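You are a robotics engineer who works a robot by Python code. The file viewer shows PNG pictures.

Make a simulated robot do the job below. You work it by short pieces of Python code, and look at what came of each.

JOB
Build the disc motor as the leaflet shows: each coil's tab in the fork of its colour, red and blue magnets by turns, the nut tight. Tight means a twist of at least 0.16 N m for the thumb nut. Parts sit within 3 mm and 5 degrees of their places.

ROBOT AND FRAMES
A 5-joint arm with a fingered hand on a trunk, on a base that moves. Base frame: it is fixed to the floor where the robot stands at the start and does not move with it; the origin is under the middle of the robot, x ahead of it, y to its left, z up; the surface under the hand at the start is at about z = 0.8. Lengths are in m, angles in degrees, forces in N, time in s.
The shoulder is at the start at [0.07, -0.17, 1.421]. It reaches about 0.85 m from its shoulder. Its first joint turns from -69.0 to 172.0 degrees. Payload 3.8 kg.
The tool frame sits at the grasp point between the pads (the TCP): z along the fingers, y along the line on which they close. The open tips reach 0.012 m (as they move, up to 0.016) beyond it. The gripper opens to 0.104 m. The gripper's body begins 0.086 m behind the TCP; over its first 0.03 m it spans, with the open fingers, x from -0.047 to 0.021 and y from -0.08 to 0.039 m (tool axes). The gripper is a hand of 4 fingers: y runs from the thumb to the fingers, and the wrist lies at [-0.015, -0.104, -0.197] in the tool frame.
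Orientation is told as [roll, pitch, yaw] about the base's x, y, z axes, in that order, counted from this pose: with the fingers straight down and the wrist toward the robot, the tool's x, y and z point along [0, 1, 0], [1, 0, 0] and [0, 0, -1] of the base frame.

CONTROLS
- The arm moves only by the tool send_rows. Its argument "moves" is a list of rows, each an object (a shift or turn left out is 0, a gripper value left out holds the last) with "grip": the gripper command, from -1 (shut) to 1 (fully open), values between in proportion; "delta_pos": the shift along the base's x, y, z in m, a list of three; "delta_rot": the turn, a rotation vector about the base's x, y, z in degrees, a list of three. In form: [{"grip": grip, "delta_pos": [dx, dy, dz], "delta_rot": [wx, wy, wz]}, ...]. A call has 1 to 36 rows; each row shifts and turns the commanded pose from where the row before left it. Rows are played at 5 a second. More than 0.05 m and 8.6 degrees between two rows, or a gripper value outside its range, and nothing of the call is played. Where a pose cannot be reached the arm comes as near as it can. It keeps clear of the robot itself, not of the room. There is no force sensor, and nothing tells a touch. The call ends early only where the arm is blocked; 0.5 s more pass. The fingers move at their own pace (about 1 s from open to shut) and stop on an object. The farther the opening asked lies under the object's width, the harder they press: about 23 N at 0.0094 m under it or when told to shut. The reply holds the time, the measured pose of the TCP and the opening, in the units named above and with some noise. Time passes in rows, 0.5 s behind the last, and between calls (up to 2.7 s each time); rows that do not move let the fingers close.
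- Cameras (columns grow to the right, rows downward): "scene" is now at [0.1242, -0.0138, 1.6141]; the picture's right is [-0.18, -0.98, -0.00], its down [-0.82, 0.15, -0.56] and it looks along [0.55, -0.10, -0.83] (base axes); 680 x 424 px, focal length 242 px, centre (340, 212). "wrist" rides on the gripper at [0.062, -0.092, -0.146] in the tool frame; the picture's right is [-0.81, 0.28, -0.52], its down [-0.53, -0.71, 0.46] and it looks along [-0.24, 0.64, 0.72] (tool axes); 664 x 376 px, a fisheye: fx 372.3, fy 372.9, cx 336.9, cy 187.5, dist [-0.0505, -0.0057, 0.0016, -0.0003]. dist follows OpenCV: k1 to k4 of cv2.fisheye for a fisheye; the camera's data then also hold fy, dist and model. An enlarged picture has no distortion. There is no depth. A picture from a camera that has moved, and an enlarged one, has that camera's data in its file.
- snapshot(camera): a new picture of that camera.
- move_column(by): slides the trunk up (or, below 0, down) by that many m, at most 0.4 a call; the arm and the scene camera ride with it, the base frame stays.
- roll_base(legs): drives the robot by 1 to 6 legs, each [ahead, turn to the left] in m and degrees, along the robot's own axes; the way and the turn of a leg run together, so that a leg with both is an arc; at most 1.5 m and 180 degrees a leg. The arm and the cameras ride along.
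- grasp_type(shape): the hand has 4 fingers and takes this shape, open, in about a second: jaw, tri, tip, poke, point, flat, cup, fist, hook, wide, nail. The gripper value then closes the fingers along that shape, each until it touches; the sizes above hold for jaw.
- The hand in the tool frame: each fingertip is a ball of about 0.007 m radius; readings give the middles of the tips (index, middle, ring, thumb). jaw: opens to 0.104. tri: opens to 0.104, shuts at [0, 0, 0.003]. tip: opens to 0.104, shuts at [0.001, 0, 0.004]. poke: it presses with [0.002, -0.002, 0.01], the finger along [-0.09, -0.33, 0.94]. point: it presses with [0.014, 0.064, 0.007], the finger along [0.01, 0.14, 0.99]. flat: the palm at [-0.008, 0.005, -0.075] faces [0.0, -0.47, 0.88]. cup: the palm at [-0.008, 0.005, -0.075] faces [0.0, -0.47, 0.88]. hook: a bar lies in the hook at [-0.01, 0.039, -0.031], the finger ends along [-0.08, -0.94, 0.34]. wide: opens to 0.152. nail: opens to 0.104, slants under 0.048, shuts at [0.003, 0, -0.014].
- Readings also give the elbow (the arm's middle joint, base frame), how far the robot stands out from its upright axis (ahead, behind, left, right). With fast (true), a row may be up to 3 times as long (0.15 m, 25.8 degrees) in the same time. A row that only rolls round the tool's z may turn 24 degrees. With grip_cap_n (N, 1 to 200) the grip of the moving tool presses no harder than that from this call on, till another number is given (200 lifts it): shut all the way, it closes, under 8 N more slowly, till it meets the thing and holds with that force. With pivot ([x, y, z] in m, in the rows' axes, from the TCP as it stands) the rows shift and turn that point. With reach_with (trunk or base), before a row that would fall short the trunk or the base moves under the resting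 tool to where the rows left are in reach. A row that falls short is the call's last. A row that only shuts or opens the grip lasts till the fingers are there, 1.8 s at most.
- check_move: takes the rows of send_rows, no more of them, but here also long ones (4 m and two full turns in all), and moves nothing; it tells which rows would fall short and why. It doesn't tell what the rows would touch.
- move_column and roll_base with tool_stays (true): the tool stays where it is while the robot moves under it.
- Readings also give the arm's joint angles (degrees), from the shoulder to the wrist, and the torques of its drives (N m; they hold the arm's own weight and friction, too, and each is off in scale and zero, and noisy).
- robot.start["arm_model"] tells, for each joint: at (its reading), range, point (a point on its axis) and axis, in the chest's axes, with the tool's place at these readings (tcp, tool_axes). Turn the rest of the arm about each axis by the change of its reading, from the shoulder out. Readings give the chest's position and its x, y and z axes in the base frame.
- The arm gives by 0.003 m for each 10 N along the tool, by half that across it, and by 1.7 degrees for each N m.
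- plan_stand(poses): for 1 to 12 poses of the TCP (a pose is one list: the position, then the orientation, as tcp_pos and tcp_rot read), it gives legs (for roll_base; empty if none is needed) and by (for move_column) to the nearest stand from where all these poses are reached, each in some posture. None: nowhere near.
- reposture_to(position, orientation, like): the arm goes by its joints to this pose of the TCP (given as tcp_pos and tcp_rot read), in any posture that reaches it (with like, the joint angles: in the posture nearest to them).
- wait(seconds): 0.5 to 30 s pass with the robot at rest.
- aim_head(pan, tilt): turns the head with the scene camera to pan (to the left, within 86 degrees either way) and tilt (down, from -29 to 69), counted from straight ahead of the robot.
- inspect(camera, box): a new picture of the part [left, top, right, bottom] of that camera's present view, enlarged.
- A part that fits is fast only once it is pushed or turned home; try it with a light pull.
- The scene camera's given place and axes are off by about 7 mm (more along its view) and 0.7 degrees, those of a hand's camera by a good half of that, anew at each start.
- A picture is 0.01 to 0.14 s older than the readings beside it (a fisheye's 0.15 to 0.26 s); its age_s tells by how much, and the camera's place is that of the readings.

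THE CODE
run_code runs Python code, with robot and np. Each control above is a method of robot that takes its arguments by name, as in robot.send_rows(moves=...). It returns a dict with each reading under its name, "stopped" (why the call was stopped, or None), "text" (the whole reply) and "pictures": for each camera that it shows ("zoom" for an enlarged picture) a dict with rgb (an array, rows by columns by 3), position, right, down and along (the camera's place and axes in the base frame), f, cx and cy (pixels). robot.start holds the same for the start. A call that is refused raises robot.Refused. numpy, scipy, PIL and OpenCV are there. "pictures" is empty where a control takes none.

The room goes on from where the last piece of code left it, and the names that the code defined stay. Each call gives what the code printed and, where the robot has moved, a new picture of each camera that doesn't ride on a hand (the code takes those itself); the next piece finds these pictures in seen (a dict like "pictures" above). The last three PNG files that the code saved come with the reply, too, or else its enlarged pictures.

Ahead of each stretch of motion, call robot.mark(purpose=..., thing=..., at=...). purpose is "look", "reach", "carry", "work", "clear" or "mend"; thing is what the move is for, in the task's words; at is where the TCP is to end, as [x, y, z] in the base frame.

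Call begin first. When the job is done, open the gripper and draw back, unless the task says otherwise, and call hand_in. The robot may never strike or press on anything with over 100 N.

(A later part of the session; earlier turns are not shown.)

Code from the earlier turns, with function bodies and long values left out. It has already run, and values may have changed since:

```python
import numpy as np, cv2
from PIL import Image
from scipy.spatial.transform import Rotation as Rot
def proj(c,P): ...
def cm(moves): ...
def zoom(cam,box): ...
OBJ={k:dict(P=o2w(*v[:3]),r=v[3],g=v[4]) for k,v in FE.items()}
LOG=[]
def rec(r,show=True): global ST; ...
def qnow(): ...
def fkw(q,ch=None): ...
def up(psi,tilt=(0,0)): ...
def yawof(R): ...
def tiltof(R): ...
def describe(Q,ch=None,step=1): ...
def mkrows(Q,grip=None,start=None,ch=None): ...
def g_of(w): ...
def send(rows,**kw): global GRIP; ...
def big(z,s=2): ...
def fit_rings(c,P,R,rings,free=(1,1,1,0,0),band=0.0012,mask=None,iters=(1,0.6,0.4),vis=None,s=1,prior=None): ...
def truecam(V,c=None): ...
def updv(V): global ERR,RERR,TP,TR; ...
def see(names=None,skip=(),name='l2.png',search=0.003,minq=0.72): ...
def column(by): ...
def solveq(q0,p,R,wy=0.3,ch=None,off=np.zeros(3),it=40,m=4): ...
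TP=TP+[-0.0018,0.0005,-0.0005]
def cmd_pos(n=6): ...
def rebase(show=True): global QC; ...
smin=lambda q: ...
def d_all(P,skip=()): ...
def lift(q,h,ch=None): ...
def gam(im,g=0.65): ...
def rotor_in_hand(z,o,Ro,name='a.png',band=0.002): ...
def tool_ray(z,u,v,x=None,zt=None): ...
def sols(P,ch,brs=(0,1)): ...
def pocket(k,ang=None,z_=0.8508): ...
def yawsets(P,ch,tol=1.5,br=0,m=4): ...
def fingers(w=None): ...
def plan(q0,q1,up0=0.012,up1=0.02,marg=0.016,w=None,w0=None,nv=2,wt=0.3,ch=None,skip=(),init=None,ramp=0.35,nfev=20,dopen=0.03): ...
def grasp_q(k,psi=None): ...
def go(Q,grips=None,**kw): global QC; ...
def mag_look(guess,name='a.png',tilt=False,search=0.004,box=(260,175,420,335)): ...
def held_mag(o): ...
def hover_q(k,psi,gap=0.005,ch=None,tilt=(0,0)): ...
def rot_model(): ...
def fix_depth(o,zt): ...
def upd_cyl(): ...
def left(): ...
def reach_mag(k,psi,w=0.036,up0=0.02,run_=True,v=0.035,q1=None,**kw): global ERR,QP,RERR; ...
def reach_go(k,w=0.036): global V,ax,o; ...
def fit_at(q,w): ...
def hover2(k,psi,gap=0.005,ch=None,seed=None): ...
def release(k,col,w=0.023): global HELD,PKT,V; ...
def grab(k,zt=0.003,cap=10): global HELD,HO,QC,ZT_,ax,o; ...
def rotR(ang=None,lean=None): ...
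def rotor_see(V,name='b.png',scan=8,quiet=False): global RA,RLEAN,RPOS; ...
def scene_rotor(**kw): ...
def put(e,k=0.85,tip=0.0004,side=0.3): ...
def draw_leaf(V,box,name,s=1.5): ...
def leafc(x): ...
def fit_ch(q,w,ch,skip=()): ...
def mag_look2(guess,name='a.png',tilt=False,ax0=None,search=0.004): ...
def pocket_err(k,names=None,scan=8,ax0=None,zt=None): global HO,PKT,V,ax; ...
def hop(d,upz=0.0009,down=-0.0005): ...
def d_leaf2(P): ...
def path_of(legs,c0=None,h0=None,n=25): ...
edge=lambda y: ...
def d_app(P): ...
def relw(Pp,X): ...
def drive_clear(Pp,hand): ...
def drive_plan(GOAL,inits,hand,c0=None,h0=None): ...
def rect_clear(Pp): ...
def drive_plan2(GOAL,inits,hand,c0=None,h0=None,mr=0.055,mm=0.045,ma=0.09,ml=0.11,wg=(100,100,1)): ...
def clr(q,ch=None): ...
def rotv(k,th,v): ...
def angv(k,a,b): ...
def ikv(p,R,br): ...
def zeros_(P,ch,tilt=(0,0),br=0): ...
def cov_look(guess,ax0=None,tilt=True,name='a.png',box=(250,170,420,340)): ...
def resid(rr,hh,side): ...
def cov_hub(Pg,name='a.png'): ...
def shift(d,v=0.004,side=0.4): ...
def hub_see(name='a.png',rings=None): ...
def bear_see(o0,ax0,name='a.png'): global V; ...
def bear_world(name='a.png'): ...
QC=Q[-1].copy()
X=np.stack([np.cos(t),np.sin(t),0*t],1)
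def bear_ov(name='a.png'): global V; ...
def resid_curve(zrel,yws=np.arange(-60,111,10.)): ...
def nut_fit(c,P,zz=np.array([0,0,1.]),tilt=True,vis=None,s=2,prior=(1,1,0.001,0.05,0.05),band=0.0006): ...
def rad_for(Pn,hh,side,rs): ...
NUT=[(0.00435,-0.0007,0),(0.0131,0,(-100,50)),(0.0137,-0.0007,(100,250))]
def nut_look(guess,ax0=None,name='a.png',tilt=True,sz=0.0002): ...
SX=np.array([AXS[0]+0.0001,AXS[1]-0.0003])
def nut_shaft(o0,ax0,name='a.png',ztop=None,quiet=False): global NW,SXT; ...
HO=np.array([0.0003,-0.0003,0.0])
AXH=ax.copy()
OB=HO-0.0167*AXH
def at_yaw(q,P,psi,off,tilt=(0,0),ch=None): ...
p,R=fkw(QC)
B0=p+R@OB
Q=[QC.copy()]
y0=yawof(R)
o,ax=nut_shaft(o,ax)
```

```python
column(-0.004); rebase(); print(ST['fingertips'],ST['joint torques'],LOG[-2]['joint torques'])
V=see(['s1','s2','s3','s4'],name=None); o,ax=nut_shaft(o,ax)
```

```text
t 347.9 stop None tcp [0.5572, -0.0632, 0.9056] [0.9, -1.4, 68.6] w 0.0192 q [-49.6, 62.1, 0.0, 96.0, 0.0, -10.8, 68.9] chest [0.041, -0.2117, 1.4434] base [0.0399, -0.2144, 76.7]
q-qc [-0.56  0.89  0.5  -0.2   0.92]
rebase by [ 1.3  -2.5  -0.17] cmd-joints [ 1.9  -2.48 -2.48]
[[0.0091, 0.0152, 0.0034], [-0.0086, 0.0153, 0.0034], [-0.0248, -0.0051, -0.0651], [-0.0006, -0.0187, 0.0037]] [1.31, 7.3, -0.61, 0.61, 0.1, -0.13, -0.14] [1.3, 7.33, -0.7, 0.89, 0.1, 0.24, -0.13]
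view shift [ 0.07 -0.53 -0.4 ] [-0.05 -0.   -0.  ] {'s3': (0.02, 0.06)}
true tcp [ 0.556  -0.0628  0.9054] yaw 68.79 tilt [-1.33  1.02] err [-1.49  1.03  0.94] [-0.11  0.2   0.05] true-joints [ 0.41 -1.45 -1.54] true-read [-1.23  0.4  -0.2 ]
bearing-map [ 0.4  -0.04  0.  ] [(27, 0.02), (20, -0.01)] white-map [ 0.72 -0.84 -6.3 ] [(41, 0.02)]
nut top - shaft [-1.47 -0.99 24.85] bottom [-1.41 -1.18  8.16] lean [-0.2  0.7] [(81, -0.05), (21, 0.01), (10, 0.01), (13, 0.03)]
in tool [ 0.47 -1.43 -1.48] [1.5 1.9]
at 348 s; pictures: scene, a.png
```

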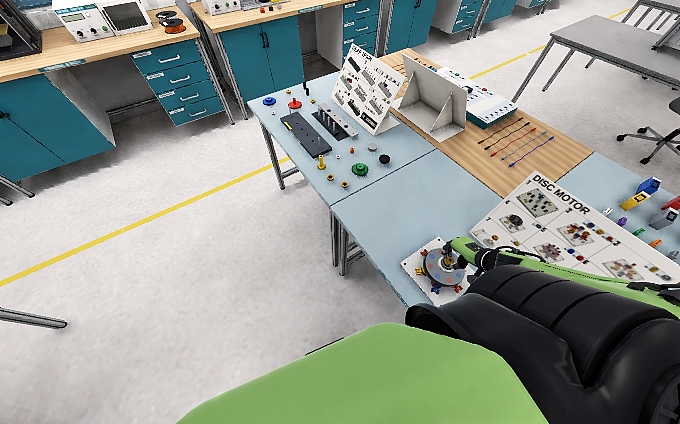

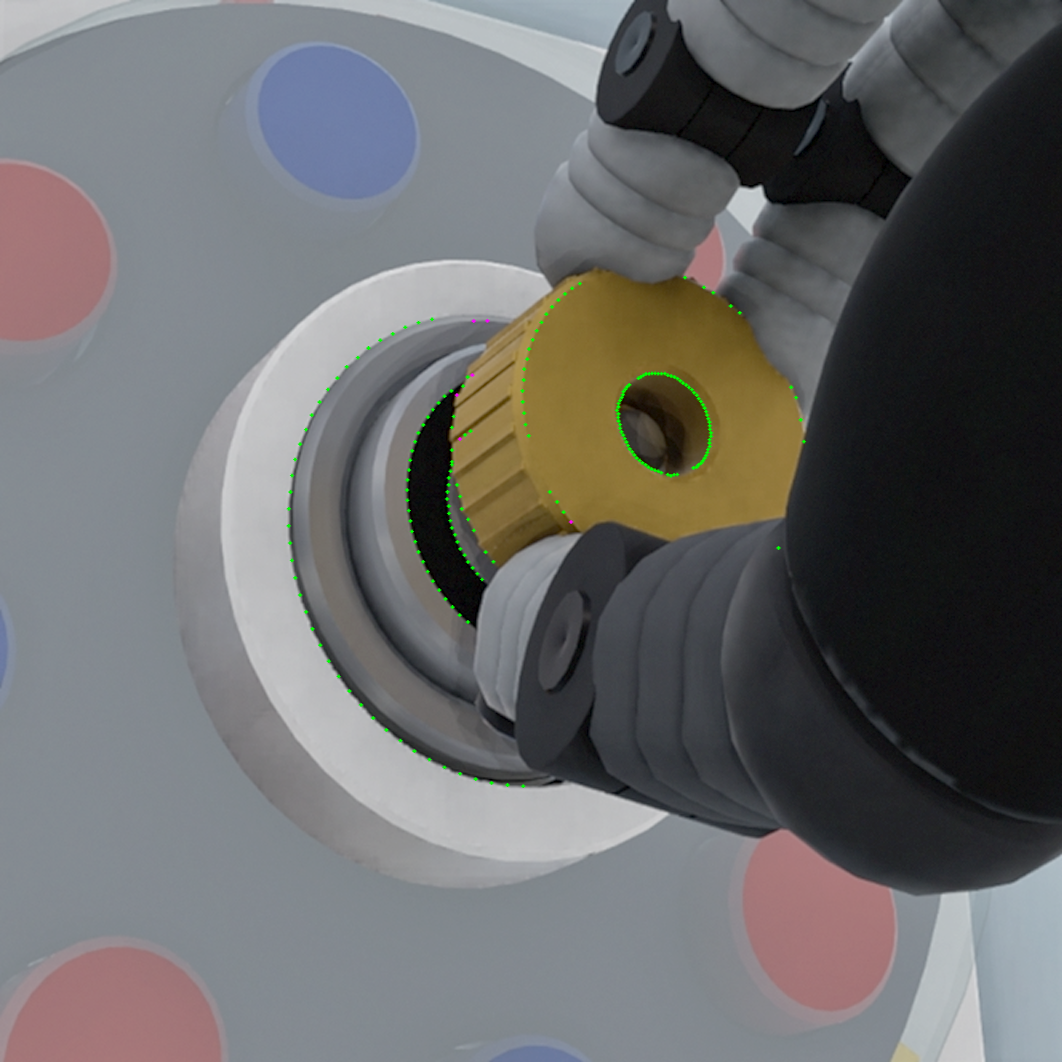

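```python
def nut_height(name='a.png',h0=None,box=(275,205,385,315)):
    """height of the nut's top over the bearing, with the nut taken to be on the shaft's axis"""
    global NH,SXT
    z=zoom('wrist',box); c=truecam(V,z); vis=gam(big(z,1.6)); A0=np.r_[SX,0.882]
    Pw,_,i0=fit_rings(c,A0+[0.0004,-0.0008,-0.0063],np.eye(3),[(0.0216,0,(-120,60))],(1,1,0,0,0),band=0.0015,vis=vis,s=1.6); A=np.r_[Pw[:2]-[0.00038,-0.00078],0.882]
    best=None
    for h in np.arange(0.014,0.030,0.001) if h0 is None else h0+np.arange(-0.002,0.0021,0.001):
        P1,_,inf=fit_rings(c,A+[0,0,h],np.eye(3),NUT,(1,1,0,0,0),band=0.0007); n=sum(i[0] for i in inf)
        if best is None or n>best[0]: best=(n,P1)
    P1,R1,inf=fit_rings(c,best[1],np.eye(3),NUT,(1,1,0,1,1),band=0.0005,vis=vis,s=1.6,prior=(1,1,1,0.05,0.05)); d=P1-c['position']; d/=-d[2]; s_=((A-P1)[:2]@d[:2])/(d[:2]@d[:2]); Pt=P1+s_*d; NH=Pt[2]-0.882
    for Pc,r__,col in ((A+[0,0,0.017],0.003,(255,0,0)),):
        for u,v in proj(c,Pc+r__*X[::3])*1.6: cv2.circle(vis,(int(u),int(v)),1,col,-1)
    if name: Image.fromarray(vis).save(name)
    SXT=TR.T@(Pt-TP); print('nut top over bearing %.2f'%(NH*1e3),'across',((Pt-A)[:2]*1e3).round(2),'axis-map',((A[:2]-SX)*1e3).round(2),'lean',np.degrees(R1[:2,2]).round(1),'top in tool',(SXT*1e3).round(2),[i[0] for i in inf],i0); return c,A
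c,A=nut_height()
```

```text
nut top over bearing 22.52 across [-0.05  0.07] axis-map [ 0.34 -0.03] lean [-0.6  0.1] top in tool [-0.47 -0.01  0.87] [86, 26, 14, 13] [(38, 0.01)]
at 348 s; pictures: a.png
```

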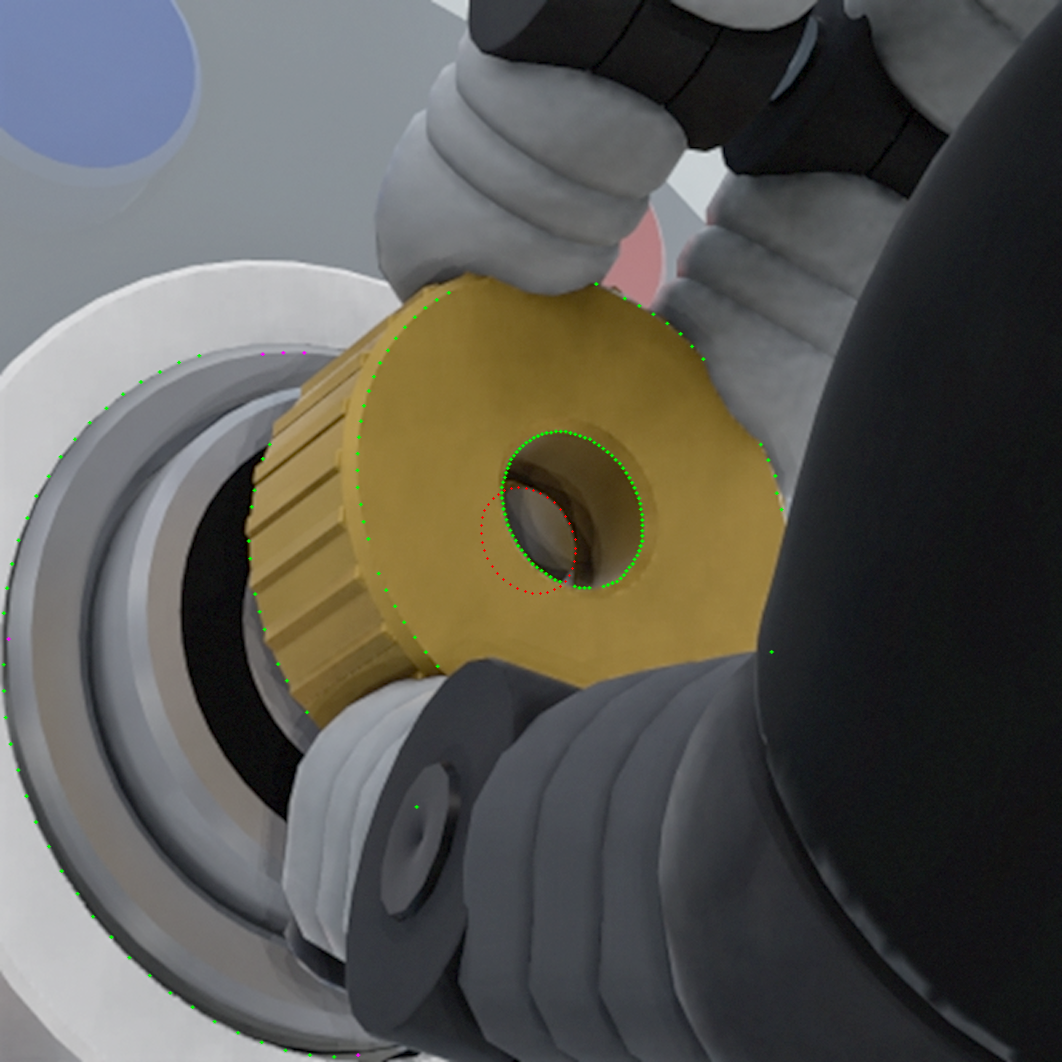

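```python
column(-0.0025); rebase(); print(ST['fingertips'],ST['joint torques'],LOG[-2]['joint torques'])
V=see(['s1','s2','s3','s4'],name=None); c,A=nut_height(h0=0.0215)
```

```text
t 348.4 stop None tcp [0.557, -0.0633, 0.9052] [0.8, -1.5, 68.7] w 0.0192 q [-49.4, 61.7, 0.0, 95.7, 0.0, -10.6, 68.5] chest [0.0415, -0.2137, 1.4433] base [0.0399, -0.2143, 76.7]
q-qc [ 0.01  0.11  0.53 -0.54  0.12]
rebase by [-0.86  1.76 -2.93] cmd-joints [ 0.69 -0.11 -4.13]
[[0.0091, 0.0152, 0.0034], [-0.0086, 0.0153, 0.0034], [-0.0248, -0.0051, -0.0651], [-0.0006, -0.0187, 0.0037]] [0.28, 6.27, -0.7, 0.12, 0.1, -0.08, -0.17] [1.31, 7.3, -0.61, 0.61, 0.1, -0.13, -0.14]
view shift [-0.43 -0.76 -0.58] [-0.06  0.03  0.02] {'s3': (0.02, 0.07)}
true tcp [ 0.5557 -0.0635  0.9059] yaw 68.86 tilt [-1.58  0.9 ] err [-1.77  0.29  4.02] [-0.47  0.45  0.28] true-joints [-1.08  0.18 -0.11] true-read [-1.32 -0.24  0.65]
nut top over bearing 22.62 across [-0.02  0.03] axis-map [ 0.37 -0.46] lean [-1.8 -0.3] top in tool [-0.69  0.35  1.23] [85, 20, 13, 0] [(38, 0.01)]
at 348 s; pictures: scene, a.png
```

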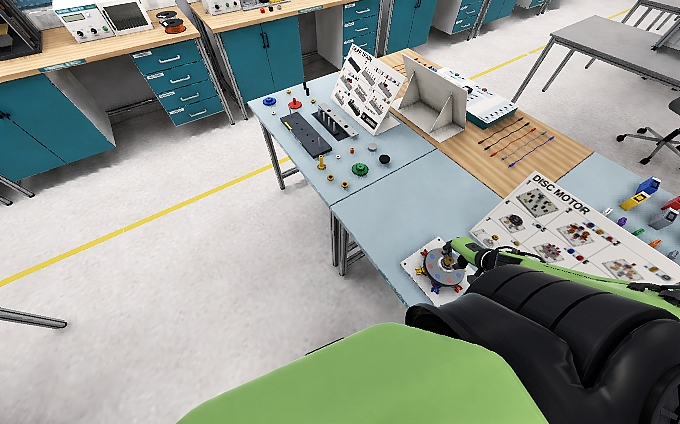

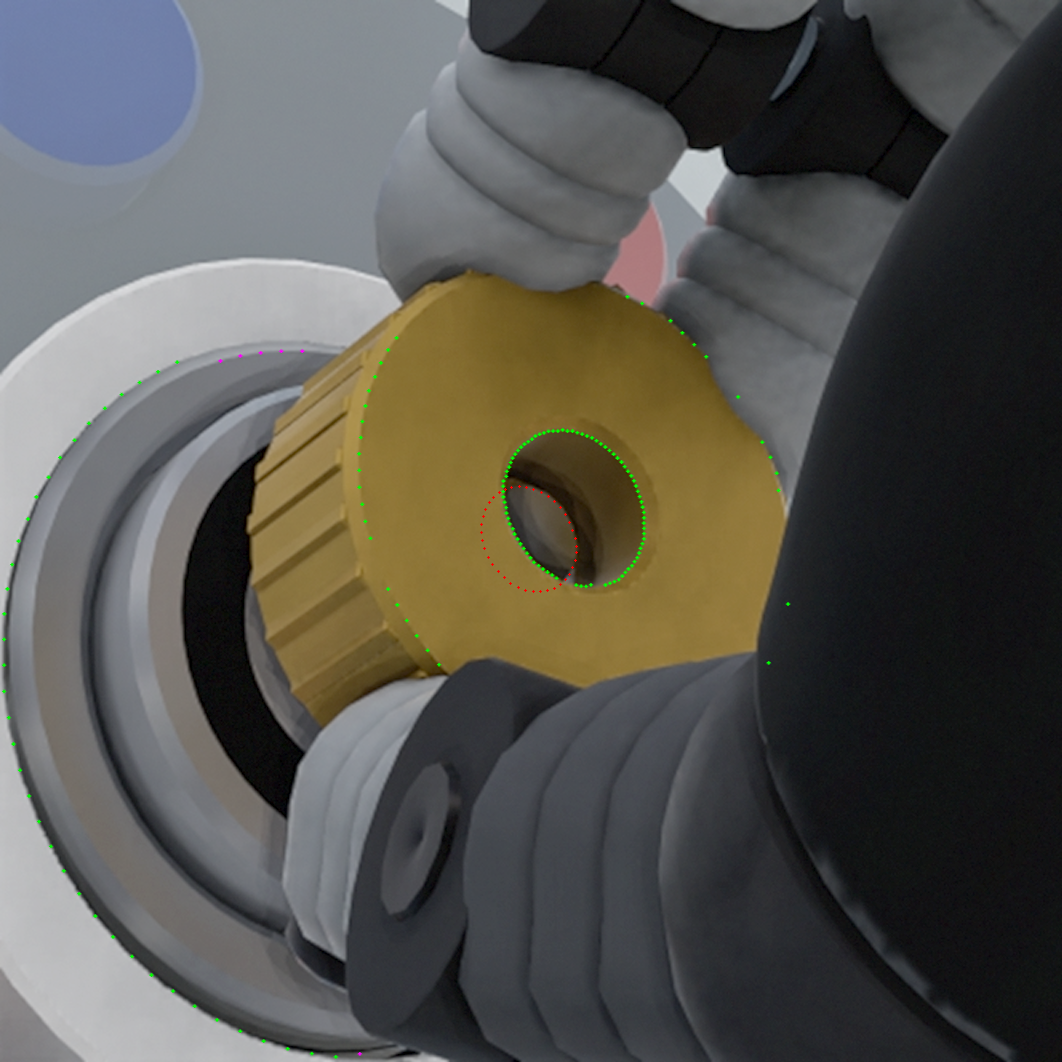

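```python
NC=np.array([-0.0005,0.0002,0.006])    # the nut's axis in the tool, at fingertip height
p,R=fkw(QC); C0=p+R@NC; print('cmd',((C0-np.r_[SX,0])*1e3).round(2),'true',((TP+TR@NC-np.r_[SX,0])*1e3).round(2))
def arc(q0,Pa,Pb,ya,yb,n,ease=True):
    Q=[]; q=q0.copy()
    for s_ in np.linspace(0,1,n):
        q,r_=at_yaw(q,Pa+(Pb-Pa)*s_,ya+(yb-ya)*s_,NC); Q.append(q)
    return np.array(Q)
ERR=np.array([-0.001,0.0007,0.0]); CN=np.r_[SX+[0.0003,-0.0002]-ERR[:2],0.882+NH-0.005]
Qs=arc(QC,CN-[0,0,0.0015],CN-[0,0,0.002],68.7,-28,13); describe(Qs); print([round(smin(q),2) for q in Qs]); print(CN-C0)
print(cm(mkrows(np.vstack([QC,Qs[1:]]))))
```

```text
cmd [ 1.9200e+00 -5.9000e-01  8.9584e+02] true [ 9.0000e-02 -3.5000e-01  8.9985e+02]
0 [ 0.557 -0.064  0.904] yaw 68.7 [-1.5 -0.4] [-49.  61.  96. -12.  67.]
1 [ 0.557 -0.064  0.904] yaw 60.6 [-0.3 -0. ] [-48.  60.  99. -20.  73.]
2 [ 0.557 -0.064  0.904] yaw 52.6 [0.3 0. ] [-47.  58. 101. -27.  77.]
3 [ 0.557 -0.064  0.904] yaw 44.5 [ 0.6 -0. ] [-45.  56. 103. -35.  81.]
4 [ 0.557 -0.064  0.904] yaw 36.5 [ 0.7 -0. ] [-43.  54. 104. -42.  85.]
5 [ 0.557 -0.064  0.904] yaw 28.4 [ 0.6 -0. ] [-41.  52. 105. -49.  89.]
6 [ 0.557 -0.063  0.904] yaw 20.3 [ 0.5 -0. ] [-39.  49. 106. -56.  92.]
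7 [ 0.557 -0.063  0.904] yaw 12.3 [ 0.4 -0. ] [-36.  47. 106. -63.  95.]
8 [ 0.557 -0.063  0.904] yaw 4.2 [ 0.3 -0. ] [-33.  45. 106. -70.  99.]
9 [ 0.557 -0.063  0.904] yaw -3.8 [ 0.1 -0. ] [-30.  42. 105. -76. 102.]
10 [ 0.557 -0.063  0.904] yaw -11.9 [-0.1  0. ] [-27.  40. 104. -82. 106.]
11 [ 0.557 -0.063  0.904] yaw -19.9 [-0.5  0.1] [-24.  39. 103. -88. 110.]
12 [ 0.557 -0.063  0.904] yaw -28.0 [-1.1  0.2] [-20.  37. 101. -94. 114.]
[np.float64(0.38), np.float64(0.35), np.float64(0.32), np.float64(0.31), np.float64(0.3), np.float64(0.31), np.float64(0.33), np.float64(0.35), np.float64(0.38), np.float64(0.41), np.float64(0.44), np.float64(0.46), np.float64(0.48)]
[-0.00061588 -0.00030827  0.00378271]
every row is in reach
at 348 s; pictures: scene
```

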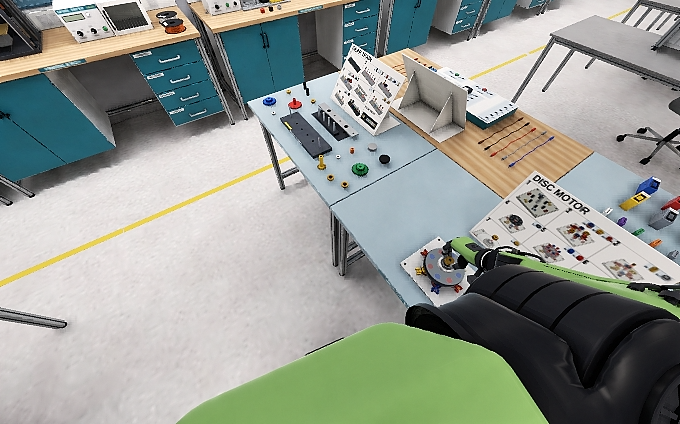

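```python
robot.mark(purpose='work',thing='thumb nut',at=[float(SX[0]),float(SX[1]),0.903])
Qs=arc(QC,CN-[0,0,0.002],CN-[0,0,0.0022],68.7,-40,14); Qs[0]=QC; describe(Qs[-2:]); go(Qs); print(ST['fingertips'],ST['joint torques'])
V=see(['s1','s2','s3','s4'],name=None); c,A=nut_height(h0=0.0215); NLOG=[(0,22.55),(108.7,NH*1e3)]
```

```text
0 [ 0.557 -0.063  0.903] yaw -31.6 [-1.5  0.3] [-19.  36. 100. -96. 116.]
1 [ 0.557 -0.063  0.903] yaw -40.0 [-2.4  0.6] [ -16.   35.   97. -101.  121.]
t 351.4 stop None tcp [0.5554, -0.0644, 0.9042] [0.9, -2.6, -39.7] w 0.0201 q [-16.2, 35.1, 0.0, 99.1, 0.0, -101.8, 121.1] chest [0.042, -0.2142, 1.4393] base [0.0399, -0.2144, 76.7]
q-qc [-0.6   0.32  1.88 -1.    0.32]
rebase by [0.06 0.62 4.78] cmd-joints [ 2.74 -0.05 -1.61]
[[0.008, 0.0159, 0.0042], [-0.0087, 0.018, 0.0042], [-0.0248, -0.0051, -0.0651], [0.0014, -0.0177, 0.002]] [4.31, 4.71, -0.64, 3.3, 0.11, 0.69, -0.05]
no features
true tcp [ 0.5535 -0.0631  0.9046] yaw -39.66 tilt [-2.57  0.92] err [-3.93  0.29  0.88] [ 0.01 -0.01  0.01] true-joints [-1.19  0.25 -0.73] true-read [-1.87  1.32  0.39]
nut top over bearing 21.61 across [0.16 0.06] axis-map [-1.31 -2.11] lean [0.  2.4] top in tool [-0.63  2.31  1.07] [83, 20, 14, 0] [(35, -0.01)]
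at 351 s; pictures: scene, a.png
```

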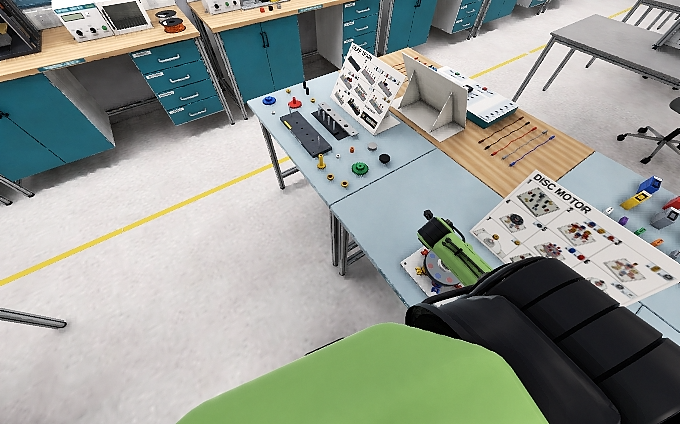

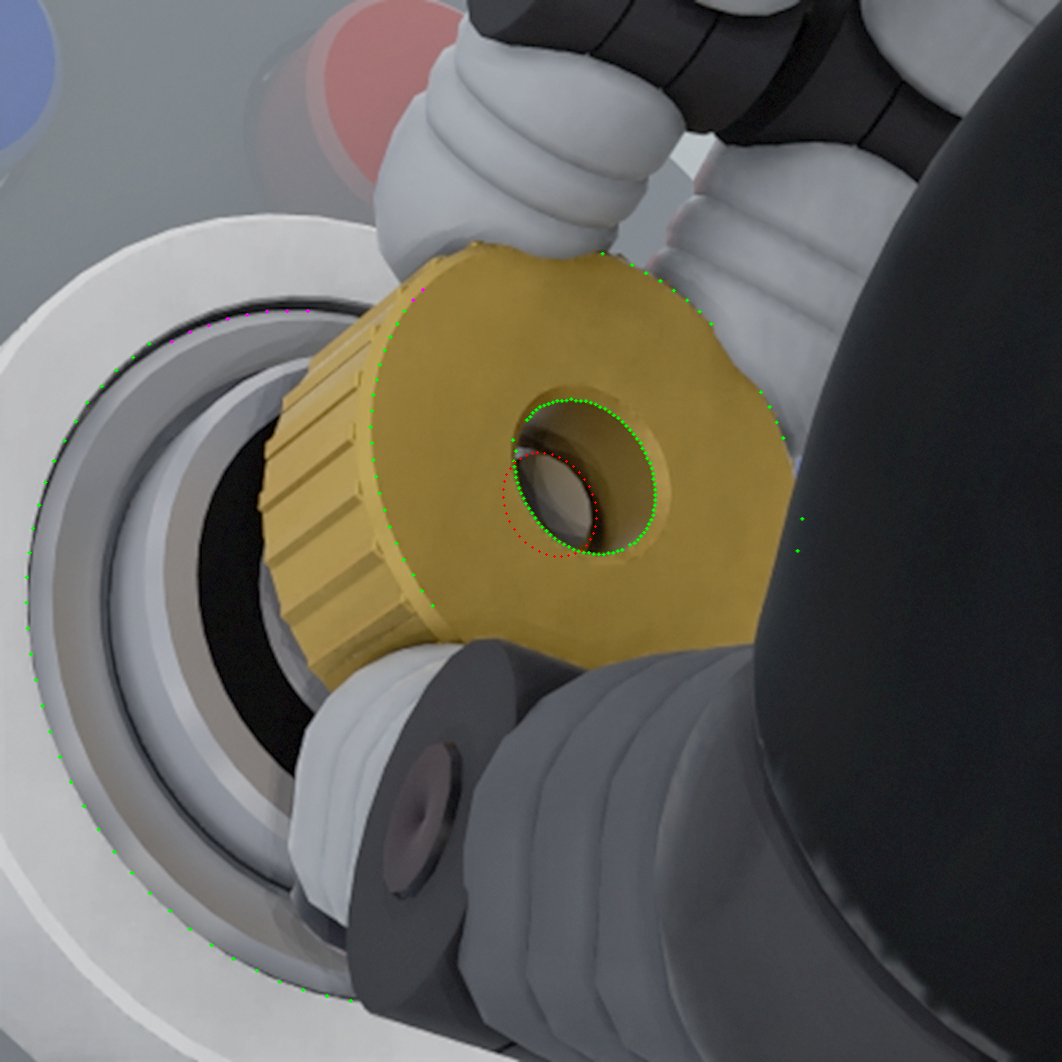

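```python
def tip_depth(c,name=None):
    """depth of the stud's tip under the nut's top, from one close picture"""
    z=zoom('wrist',TB); c=truecam(V,z); vis=gam(gam(big(z,1.3))); Pt=TP+TR@SXT
    P1,_,i1=fit_rings(c,Pt,np.eye(3),NUT[:1],(1,1,0,0,0),band=0.0007,vis=vis,s=1.3); d0=NH-0.017
    P2,_,i2=fit_rings(c,P1-[0,0,d0],np.eye(3),[(0.003,0,(125,235))],(0,0,1,0,0),band=0.0006,vis=vis,s=1.3); print('tip under the top %.2f'%((P1-P2)[2]*1e3),i1,i2)
    if name: Image.fromarray(vis).save(name)
    return (P1-P2)[2]
uv=proj(truecam(V),TP+TR@SXT)[0]; TB=(uv[0]-30,uv[1]-30,uv[0]+30,uv[1]+30); tip_depth(c,'b.png')
YA,YB=74.,-36.
def back(h):
    global QC
    Pb=np.r_[CN[:2],0.882+h-0.0055]; p,R=fkw(QC); Q=arc(QC,p+R@NC,Pb,yawof(R),YA,15); Q[0]=QC
    rows=[{'grip':g_of(0.040)}]+mkrows(Q); t=cm(rows); assert t.startswith('every'),t
    send(rows); QC=Q[-1].copy(); rebase()
back(NH); V=see(['s1','s2','s3','s4'],name=None); c,A=nut_height(h0=NH); uv=proj(truecam(V),TP+TR@SXT)[0]; TB=(uv[0]-30,uv[1]-30,uv[0]+30,uv[1]+30); tip_depth(c,'c.png')
```

```text
tip under the top 5.13 [(85, 0.09)] [(28, -0.0)]
t 355.6 stop None tcp [0.5577, -0.0657, 0.9036] [-0.5, -1.3, 71.3] w 0.0412 q [-49.8, 62.1, 0.0, 95.9, 0.0, -10.1, 66.1] chest [0.0439, -0.2122, 1.4413] base [0.0399, -0.2143, 76.7]
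rebase by [-1.85 -3.55 -0.61] cmd-joints [-1.2  -1.99  1.43]
no features
true tcp [ 0.5556 -0.0655  0.9041] yaw 71.27 tilt [-1.24 -0.36] err [-0.7   0.29 -0.88] [ 0.37 -0.27 -0.2 ] true-joints [-1.9  -1.69  0.56] true-read [-2.07  0.2   0.52]
nut top over bearing 22.23 across [ 0.05 -0.06] axis-map [ 0.   -0.29] lean [-1. -2.] top in tool [ 0.2   2.21 -0.06] [86, 24, 24, 2] [(33, -0.01)]
tip under the top 5.16 [(86, 0.06)] [(28, -0.0)]
at 356 s; pictures: scene, b.png, a.png, c.png
```

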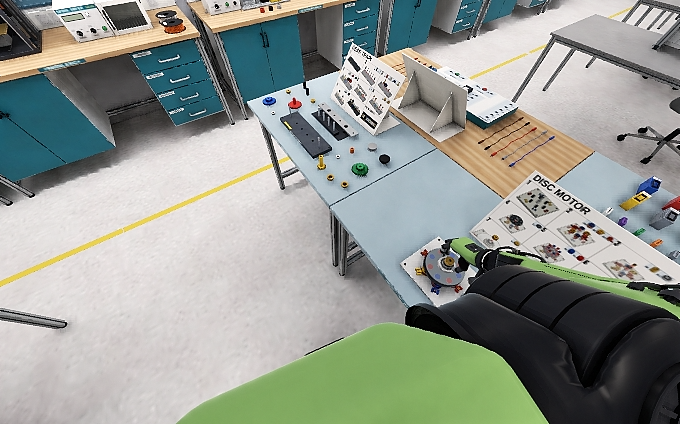

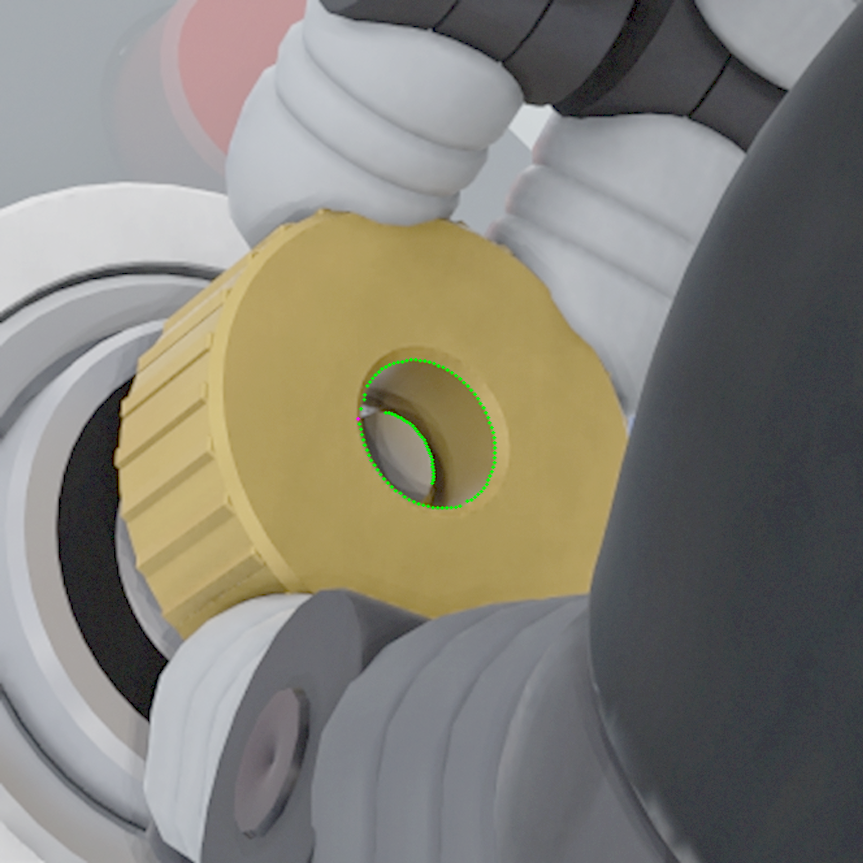

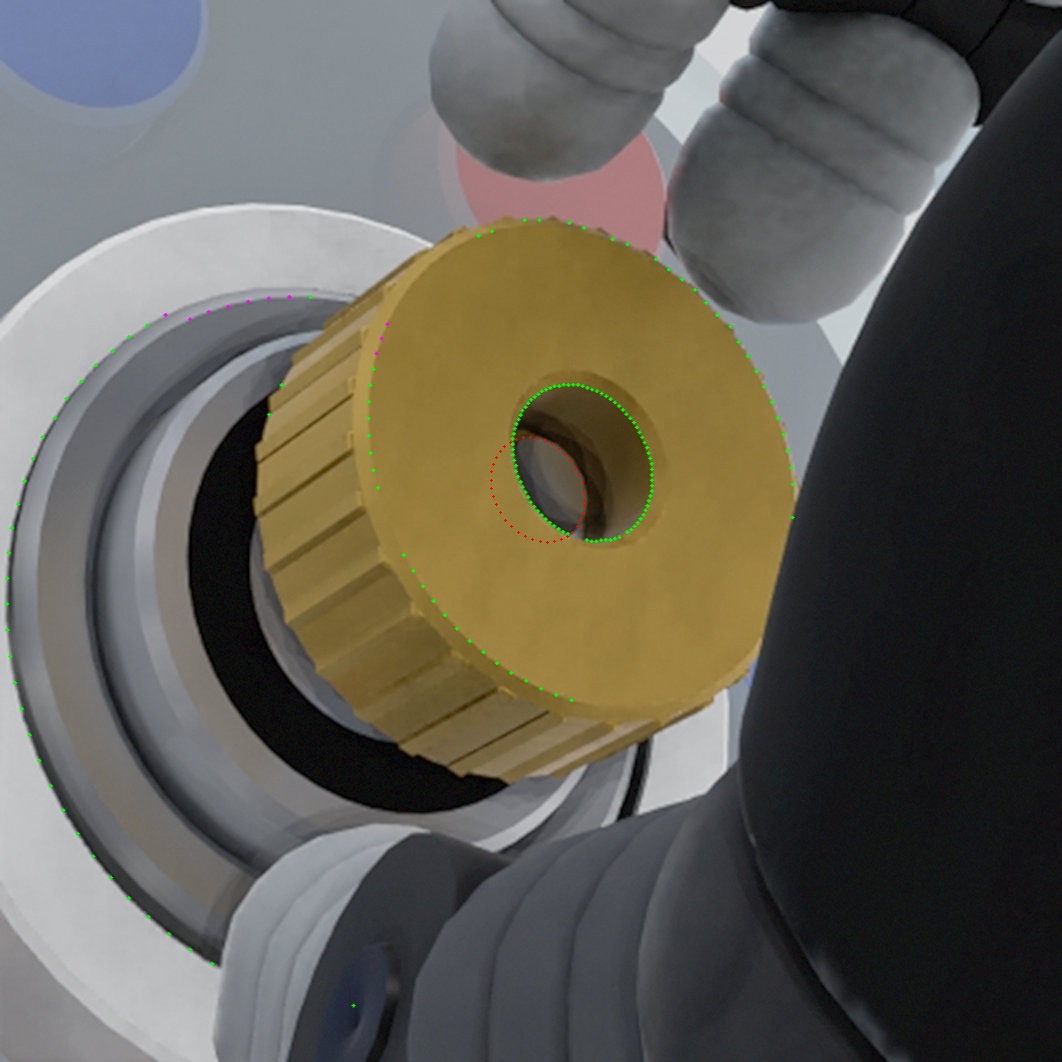

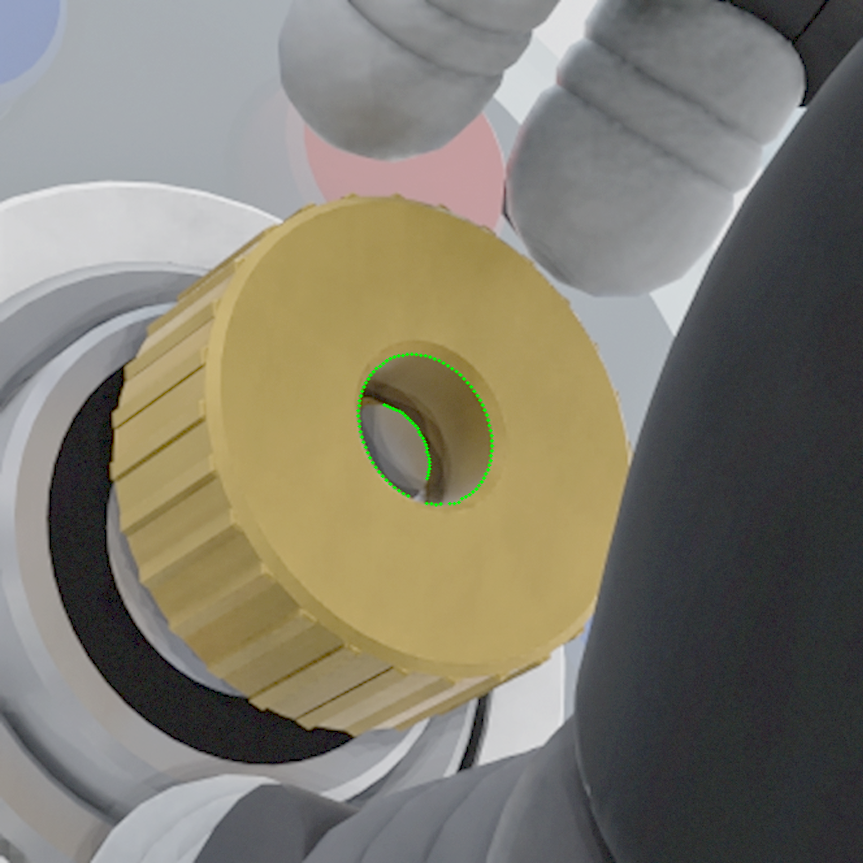

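```python
print({k:v for k,v in ST.items() if k not in('pictures','text','chest axes')}); print(LOG[-2].get('cut short'))
describe(np.array([QC,qnow()]))
r=robot.check_move(moves=[{'delta_pos':[0,0,0]}]); print(r['text'])
print([k for k in OBJ])
```

```text
{'stopped': None, 'clock': 355.6, 'tcp_pos': [0.5577, -0.0657, 0.9036], 'tcp_rot': [-0.5, -1.3, 71.3], 'gripper_width': 0.0412, 'shape': 'tri', 'fingertips': [[0.0091, 0.027, 0.004], [-0.0084, 0.0273, 0.0041], [-0.0256, -0.0062, -0.0555], [0.0001, -0.0287, 0.0021]], 'joint angles': [-49.8, 62.1, 0.0, 95.9, 0.0, -10.1, 66.1], 'joint torques': [0.3, 7.77, -0.74, 1.52, 0.09, 0.38, -0.01], 'elbow': [0.4919, -0.35, 1.3182], "joints allow a turn about the tool's z of": [0.0, 0.0], 'trunk travel left (down, up)': [-0.892, 0.048], 'robot x, y, heading': [0.0399, -0.2143, 76.7], 'stands out': [0.323, 0.272, 0.309, 0.548], 'chest position': [0.0439, -0.2122, 1.4413], 'head pan, tilt': [-22.0, 56.0]}
None
0 [ 0.556 -0.066  0.905] yaw 71.5 [-0.8 -0.2] [-51.  63.  96. -10.  67.]
1 [ 0.558 -0.064  0.904] yaw 71.3 [-1.4 -0.4] [-50.  62.  96. -10.  66.]
every row is in reach
fingertips at the last pose, as now bent (base frame): [[0.557, -0.037, 0.902], [0.573, -0.043, 0.902], [0.577, -0.082, 0.961], [0.547, -0.092, 0.902]]
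['cYf', 'cB1', 'cB2', 'cRA', 'cRB', 'cYn', 'mR1', 'mR2', 'mR3', 'mR4', 'mB1', 'mB2', 'mB3', 'bL', 'bR', 'spacer', 'nut', 'hub', 'ring', 'p30', 'p-30', 'p90', 'p-90', 'p150', 'p-150', 's1', 's2', 's3', 's4', 'top', 'mB4']
at 356 s; pictures: scene
```

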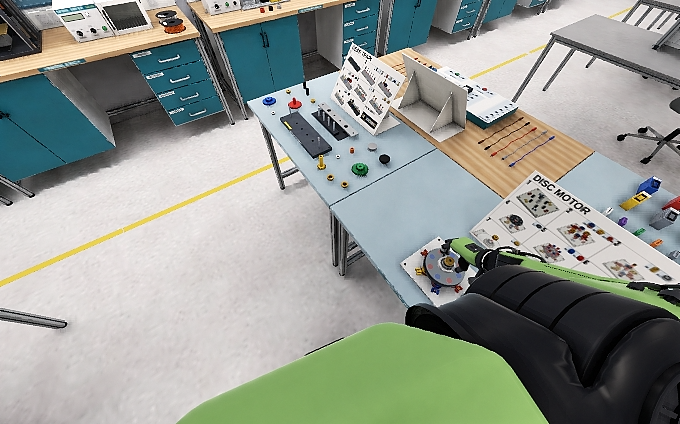

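```python
def cmd_pose(n=10):
    KEY='fingertips at the last pose, as now bent (base frame)'; A=[]
    for i in range(n):
        d=(i+0.5)/n*0.001-0.0005; A.append(np.array(robot.check_move(moves=[{'delta_pos':[d,d,d]}])[KEY])-d)
    A=np.mean(A,0); F=np.array(ST['fingertips']); Rr,rs=Rot.align_vectors(A-A.mean(0),F-F.mean(0)); R=Rr.as_matrix(); return A.mean(0)-R@F.mean(0),R,rs
pc,Rc,rs=cmd_pose(); print(pc.round(4),cmd_pos(3).round(4),yawof(Rc),tiltof(Rc),rs)
print('true-joint offsets',(fkw(qnow())[0]-pc)*1e3)
```

```text
[ 0.5563 -0.0658  0.9051] [ 0.5563 -0.0658  0.905 ] 71.11728362094422 [-1.81661387 -1.35856721] 0.001049437347579338
true-joint offsets [ 1.24253216  1.94752792 -1.54215947]
at 356 s; pictures: scene
```

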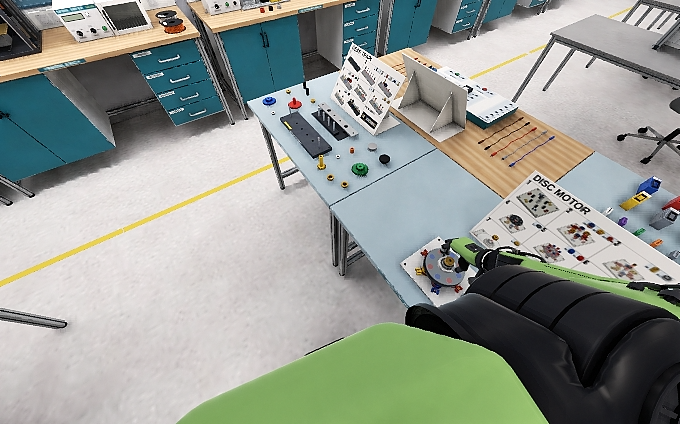

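```python
def rows_from(Q):
    return mkrows(np.vstack([Q[:1],Q]),start=(cmd_pos(3),fkw(qnow())[1]))
def look_nut(name='a.png'):
    global V,TB,c,A
    V=see(['s1','s2','s3','s4'],name=None); c,A=nut_height(h0=NH,name=name); uv=proj(truecam(V),TP+TR@SXT)[0]; TB=(uv[0]-30,uv[1]-30,uv[0]+30,uv[1]+30); return tip_depth(c)
def cycle(h,dh=0.0004,ya=72.,yb=-38.):
    global QC
    P0=np.r_[CN[:2],0.882+h-0.0055]; P1=P0-[0,0,dh]; Qa=arc(QC,P0,P1,ya,yb,14); ra=rows_from(Qa); rb=mkrows(Qa[::-1][:1].tolist()+arc(Qa[-1],P1,P1,yb,ya,14)[1:].tolist()); Qe=at_yaw(Qa[0],P1,ya,NC)[0]
    pre=ra[:1] if np.linalg.norm(ra[0]['delta_pos'])>0.0012 else []
    if not pre: ra[1]=mkrows(Qa[:2],start=(cmd_pos(3),fkw(qnow())[1]))[0]
    rows=pre+[{'grip':-1}]+ra[1:]+[{'grip':g_of(0.040)}]+rb; t=cm(rows); assert t.startswith('every'),t
    send(rows); QC=Qe; print('cmd-plan',((cmd_pos(3)-fkw(QC)[0])*1e3).round(2),'yaw',round(yawof(fkw(qnow())[1]),1),ST.get('cut short'))
DEP=[(109,5.15)]
cycle(0.017+0.00515); d=look_nut(); DEP.append((DEP[-1][0]+110,round(d*1e3,2)))
```

```text
t 363.4 stop None tcp [0.5569, -0.0643, 0.9053] [-0.7, -1.2, 72.0] w 0.0383 q [-50.2, 63.0, 0.0, 96.4, 0.0, -10.4, 66.4] chest [0.0428, -0.2124, 1.4396] base [0.0399, -0.2143, 76.7]
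cmd-plan [1.08 0.16 2.03] yaw 71.9 None
view shift [ 0.62 -0.94 -0.66] [-0.07 -0.03 -0.02] {'s3': (0.03, 0.05)}
true tcp [ 0.5563 -0.0625  0.9033] yaw 71.92 tilt [-1.11 -0.59] err [0.55 1.79 0.71] [-0.28 -0.13 -0.08] true-joints [-0.49  0.49 -1.25] true-read [-0.6   1.77 -2.  ]
nut top over bearing 21.32 across [-0.08  0.1 ] axis-map [-0.36  0.02] lean [-0.3 -0.8] top in tool [ 0.5  -0.52 -0.03] [86, 37, 30, 15] [(28, -0.0)]
tip under the top 4.88 [(85, 0.01)] [(28, 0.0)]
at 363 s; pictures: scene, a.png
```

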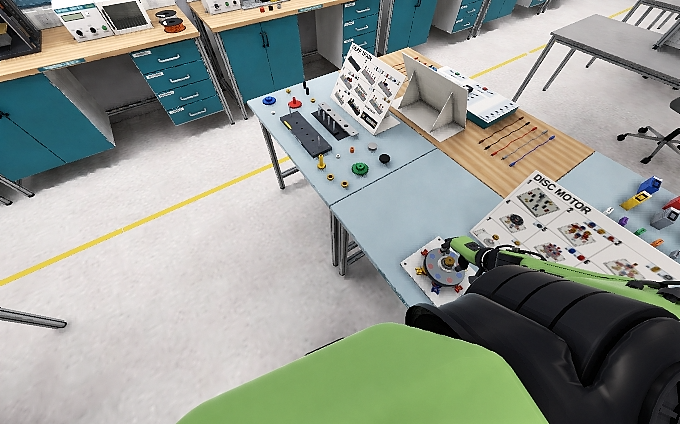

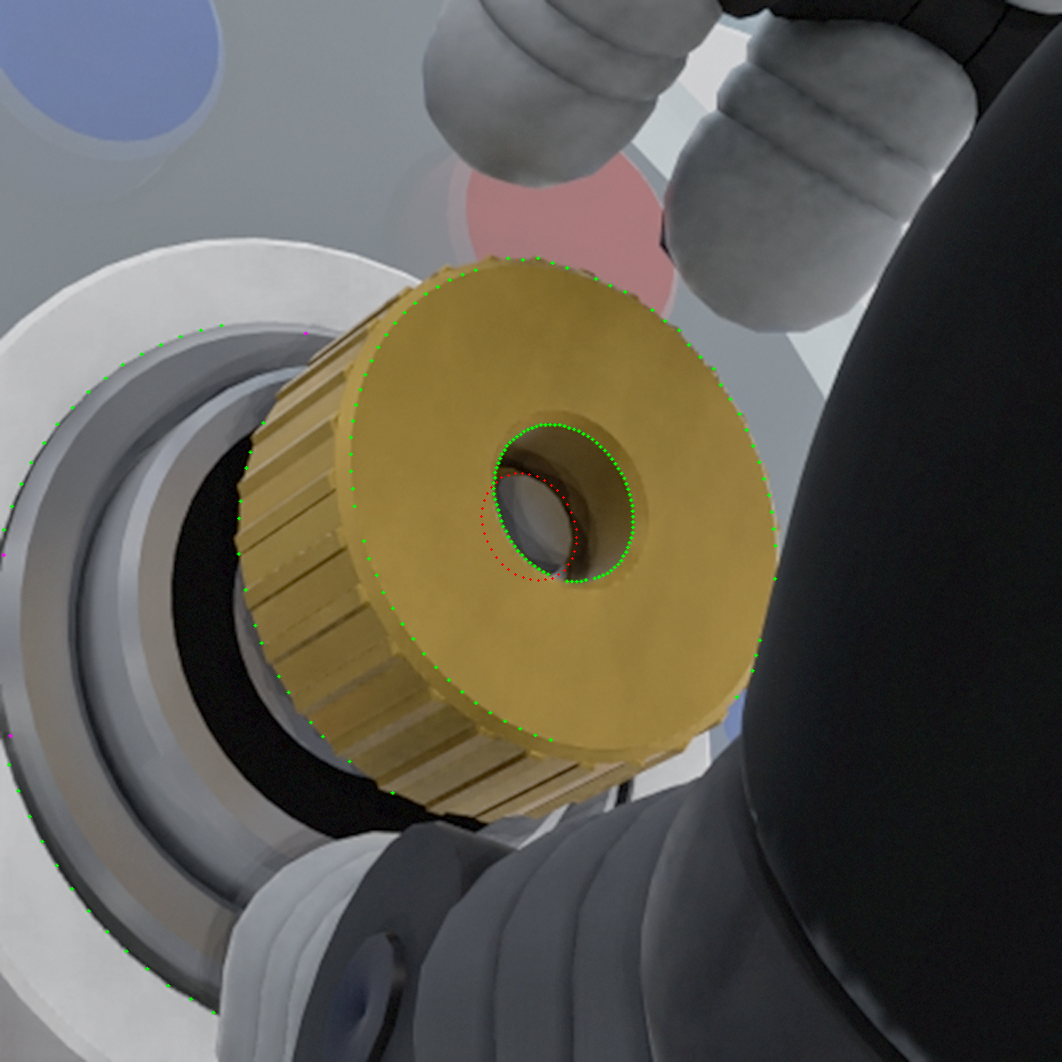

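```python
def cycle(h,dh=0.00045,ya=78.,yb=-47.,n=16):
    global QC
    P0=np.r_[CN[:2],0.882+h-0.0055]; P1=P0-[0,0,dh]; y0=yawof(fkw(qnow())[1]); Qa=arc(QC,P0,P1,y0,yb,n); st=(cmd_pos(3),fkw(qnow())[1])
    ra=mkrows(Qa,start=st); Qb=arc(Qa[-1],P1,P1,yb,ya,n); rb=mkrows(Qb)
    rows=[{'grip':-1}]+ra+[{'grip':g_of(0.040)}]+rb; t=cm(rows); assert t.startswith('every'),t
    send(rows); QC=Qb[-1].copy(); print('cmd-plan',((cmd_pos(3)-fkw(QC)[0])*1e3).round(2),'yaw',round(yawof(fkw(qnow())[1]),1),ST.get('cut short')); return y0-yb
describe(arc(QC,CN,CN,78,-47,6))
for i in range(2):
    a_=cycle(0.017+DEP[-1][1]*1e-3); d=look_nut('n%d.png'%i); DEP.append((round(DEP[-1][0]+a_),round(d*1e3,2))); print(DEP[-2:])
    assert np.hypot(*(SXT[:2]-NC[:2]))<0.003 and 0.15<DEP[-2][1]-DEP[-1][1]<0.8
```

```text
0 [ 0.557 -0.064  0.906] yaw 78.0 [-2.2 -0.9] [-51.  64.  94.  -4.  62.]
1 [ 0.557 -0.064  0.906] yaw 53.0 [ 1. -0.] [-49.  61. 102. -28.  79.]
2 [ 0.557 -0.064  0.906] yaw 28.0 [ 0.6 -0.1] [-42.  53. 106. -50.  91.]
3 [ 0.557 -0.063  0.906] yaw 3.0 [-0.1  0. ] [-33.  45. 107. -72. 100.]
4 [ 0.557 -0.063  0.906] yaw -22.0 [-1.1  0.1] [-23.  39. 104. -91. 111.]
5 [ 0.557 -0.063  0.906] yaw -47.0 [-3.9  1.1] [ -13.   34.   96. -106.  125.]
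t 372.1 stop None tcp [0.5572, -0.0632, 0.904] [-0.9, -2.7, 78.0] w 0.0404 q [-50.2, 63.0, 0.0, 94.0, 0.0, -4.0, 61.5] chest [0.0428, -0.2126, 1.4396] base [0.0399, -0.2143, 76.7]
cmd-plan [-0.04  0.21  0.41] yaw 78.0 None
view shift [ 0.08 -1.   -0.79] [-0.08 -0.   -0.  ] {'s3': (0.03, 0.06)}
true tcp [ 0.5562 -0.0632  0.9038] yaw 78.08 tilt [-2.74 -0.84] err [-0.49  1.14 -0.14] [0.24 0.19 0.11] true-joints [-0.62 -0.5  -0.62] true-read [-0.98 -0.04 -0.21]
nut top over bearing 21.36 across [-0.01  0.01] axis-map [ 0.24 -0.1 ] lean [-0.6 -1. ] top in tool [-0.07  0.14  0.44] [87, 37, 28, 12] [(26, 0.0)]
tip under the top 4.49 [(86, 0.02)] [(28, -0.0)]
[(219, np.float64(4.88)), (338, np.float64(4.49))]
t 380.4 stop None tcp [0.557, -0.0639, 0.9032] [-1.2, -2.5, 78.0] w 0.0407 q [-50.3, 62.9, 0.0, 94.1, 0.0, -4.3, 61.3] chest [0.0428, -0.2127, 1.4395] base [0.0399, -0.2143, 76.7]
cmd-plan [0.01 0.12 0.44] yaw 78.0 None
view shift [ 0.39 -0.18 -0.2 ] [-0.02 -0.02 -0.02] {'s3': (0.01, 0.06)}
true tcp [ 0.557  -0.0641  0.9035] yaw 78.00 tilt [-2.61 -1.16] err [0.26 0.2  0.1 ] [-0.03 -0.02  0.03] true-joints [ 0.42  0.13 -0.01] true-read [-0.04 -0.19  0.34]
nut top over bearing 20.80 across [ 0.02 -0.02] axis-map [1.22 0.4 ] lean [-0.8 -1.9] top in tool [-0.06  1.48  0.81] [87, 25, 29, 1] [(33, 0.01)]
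tip under the top 4.01 [(85, 0.04)] [(28, -0.0)]
[(338, np.float64(4.49)), (463, np.float64(4.01))]
at 380 s; pictures: scene, n0.png, n1.png
```

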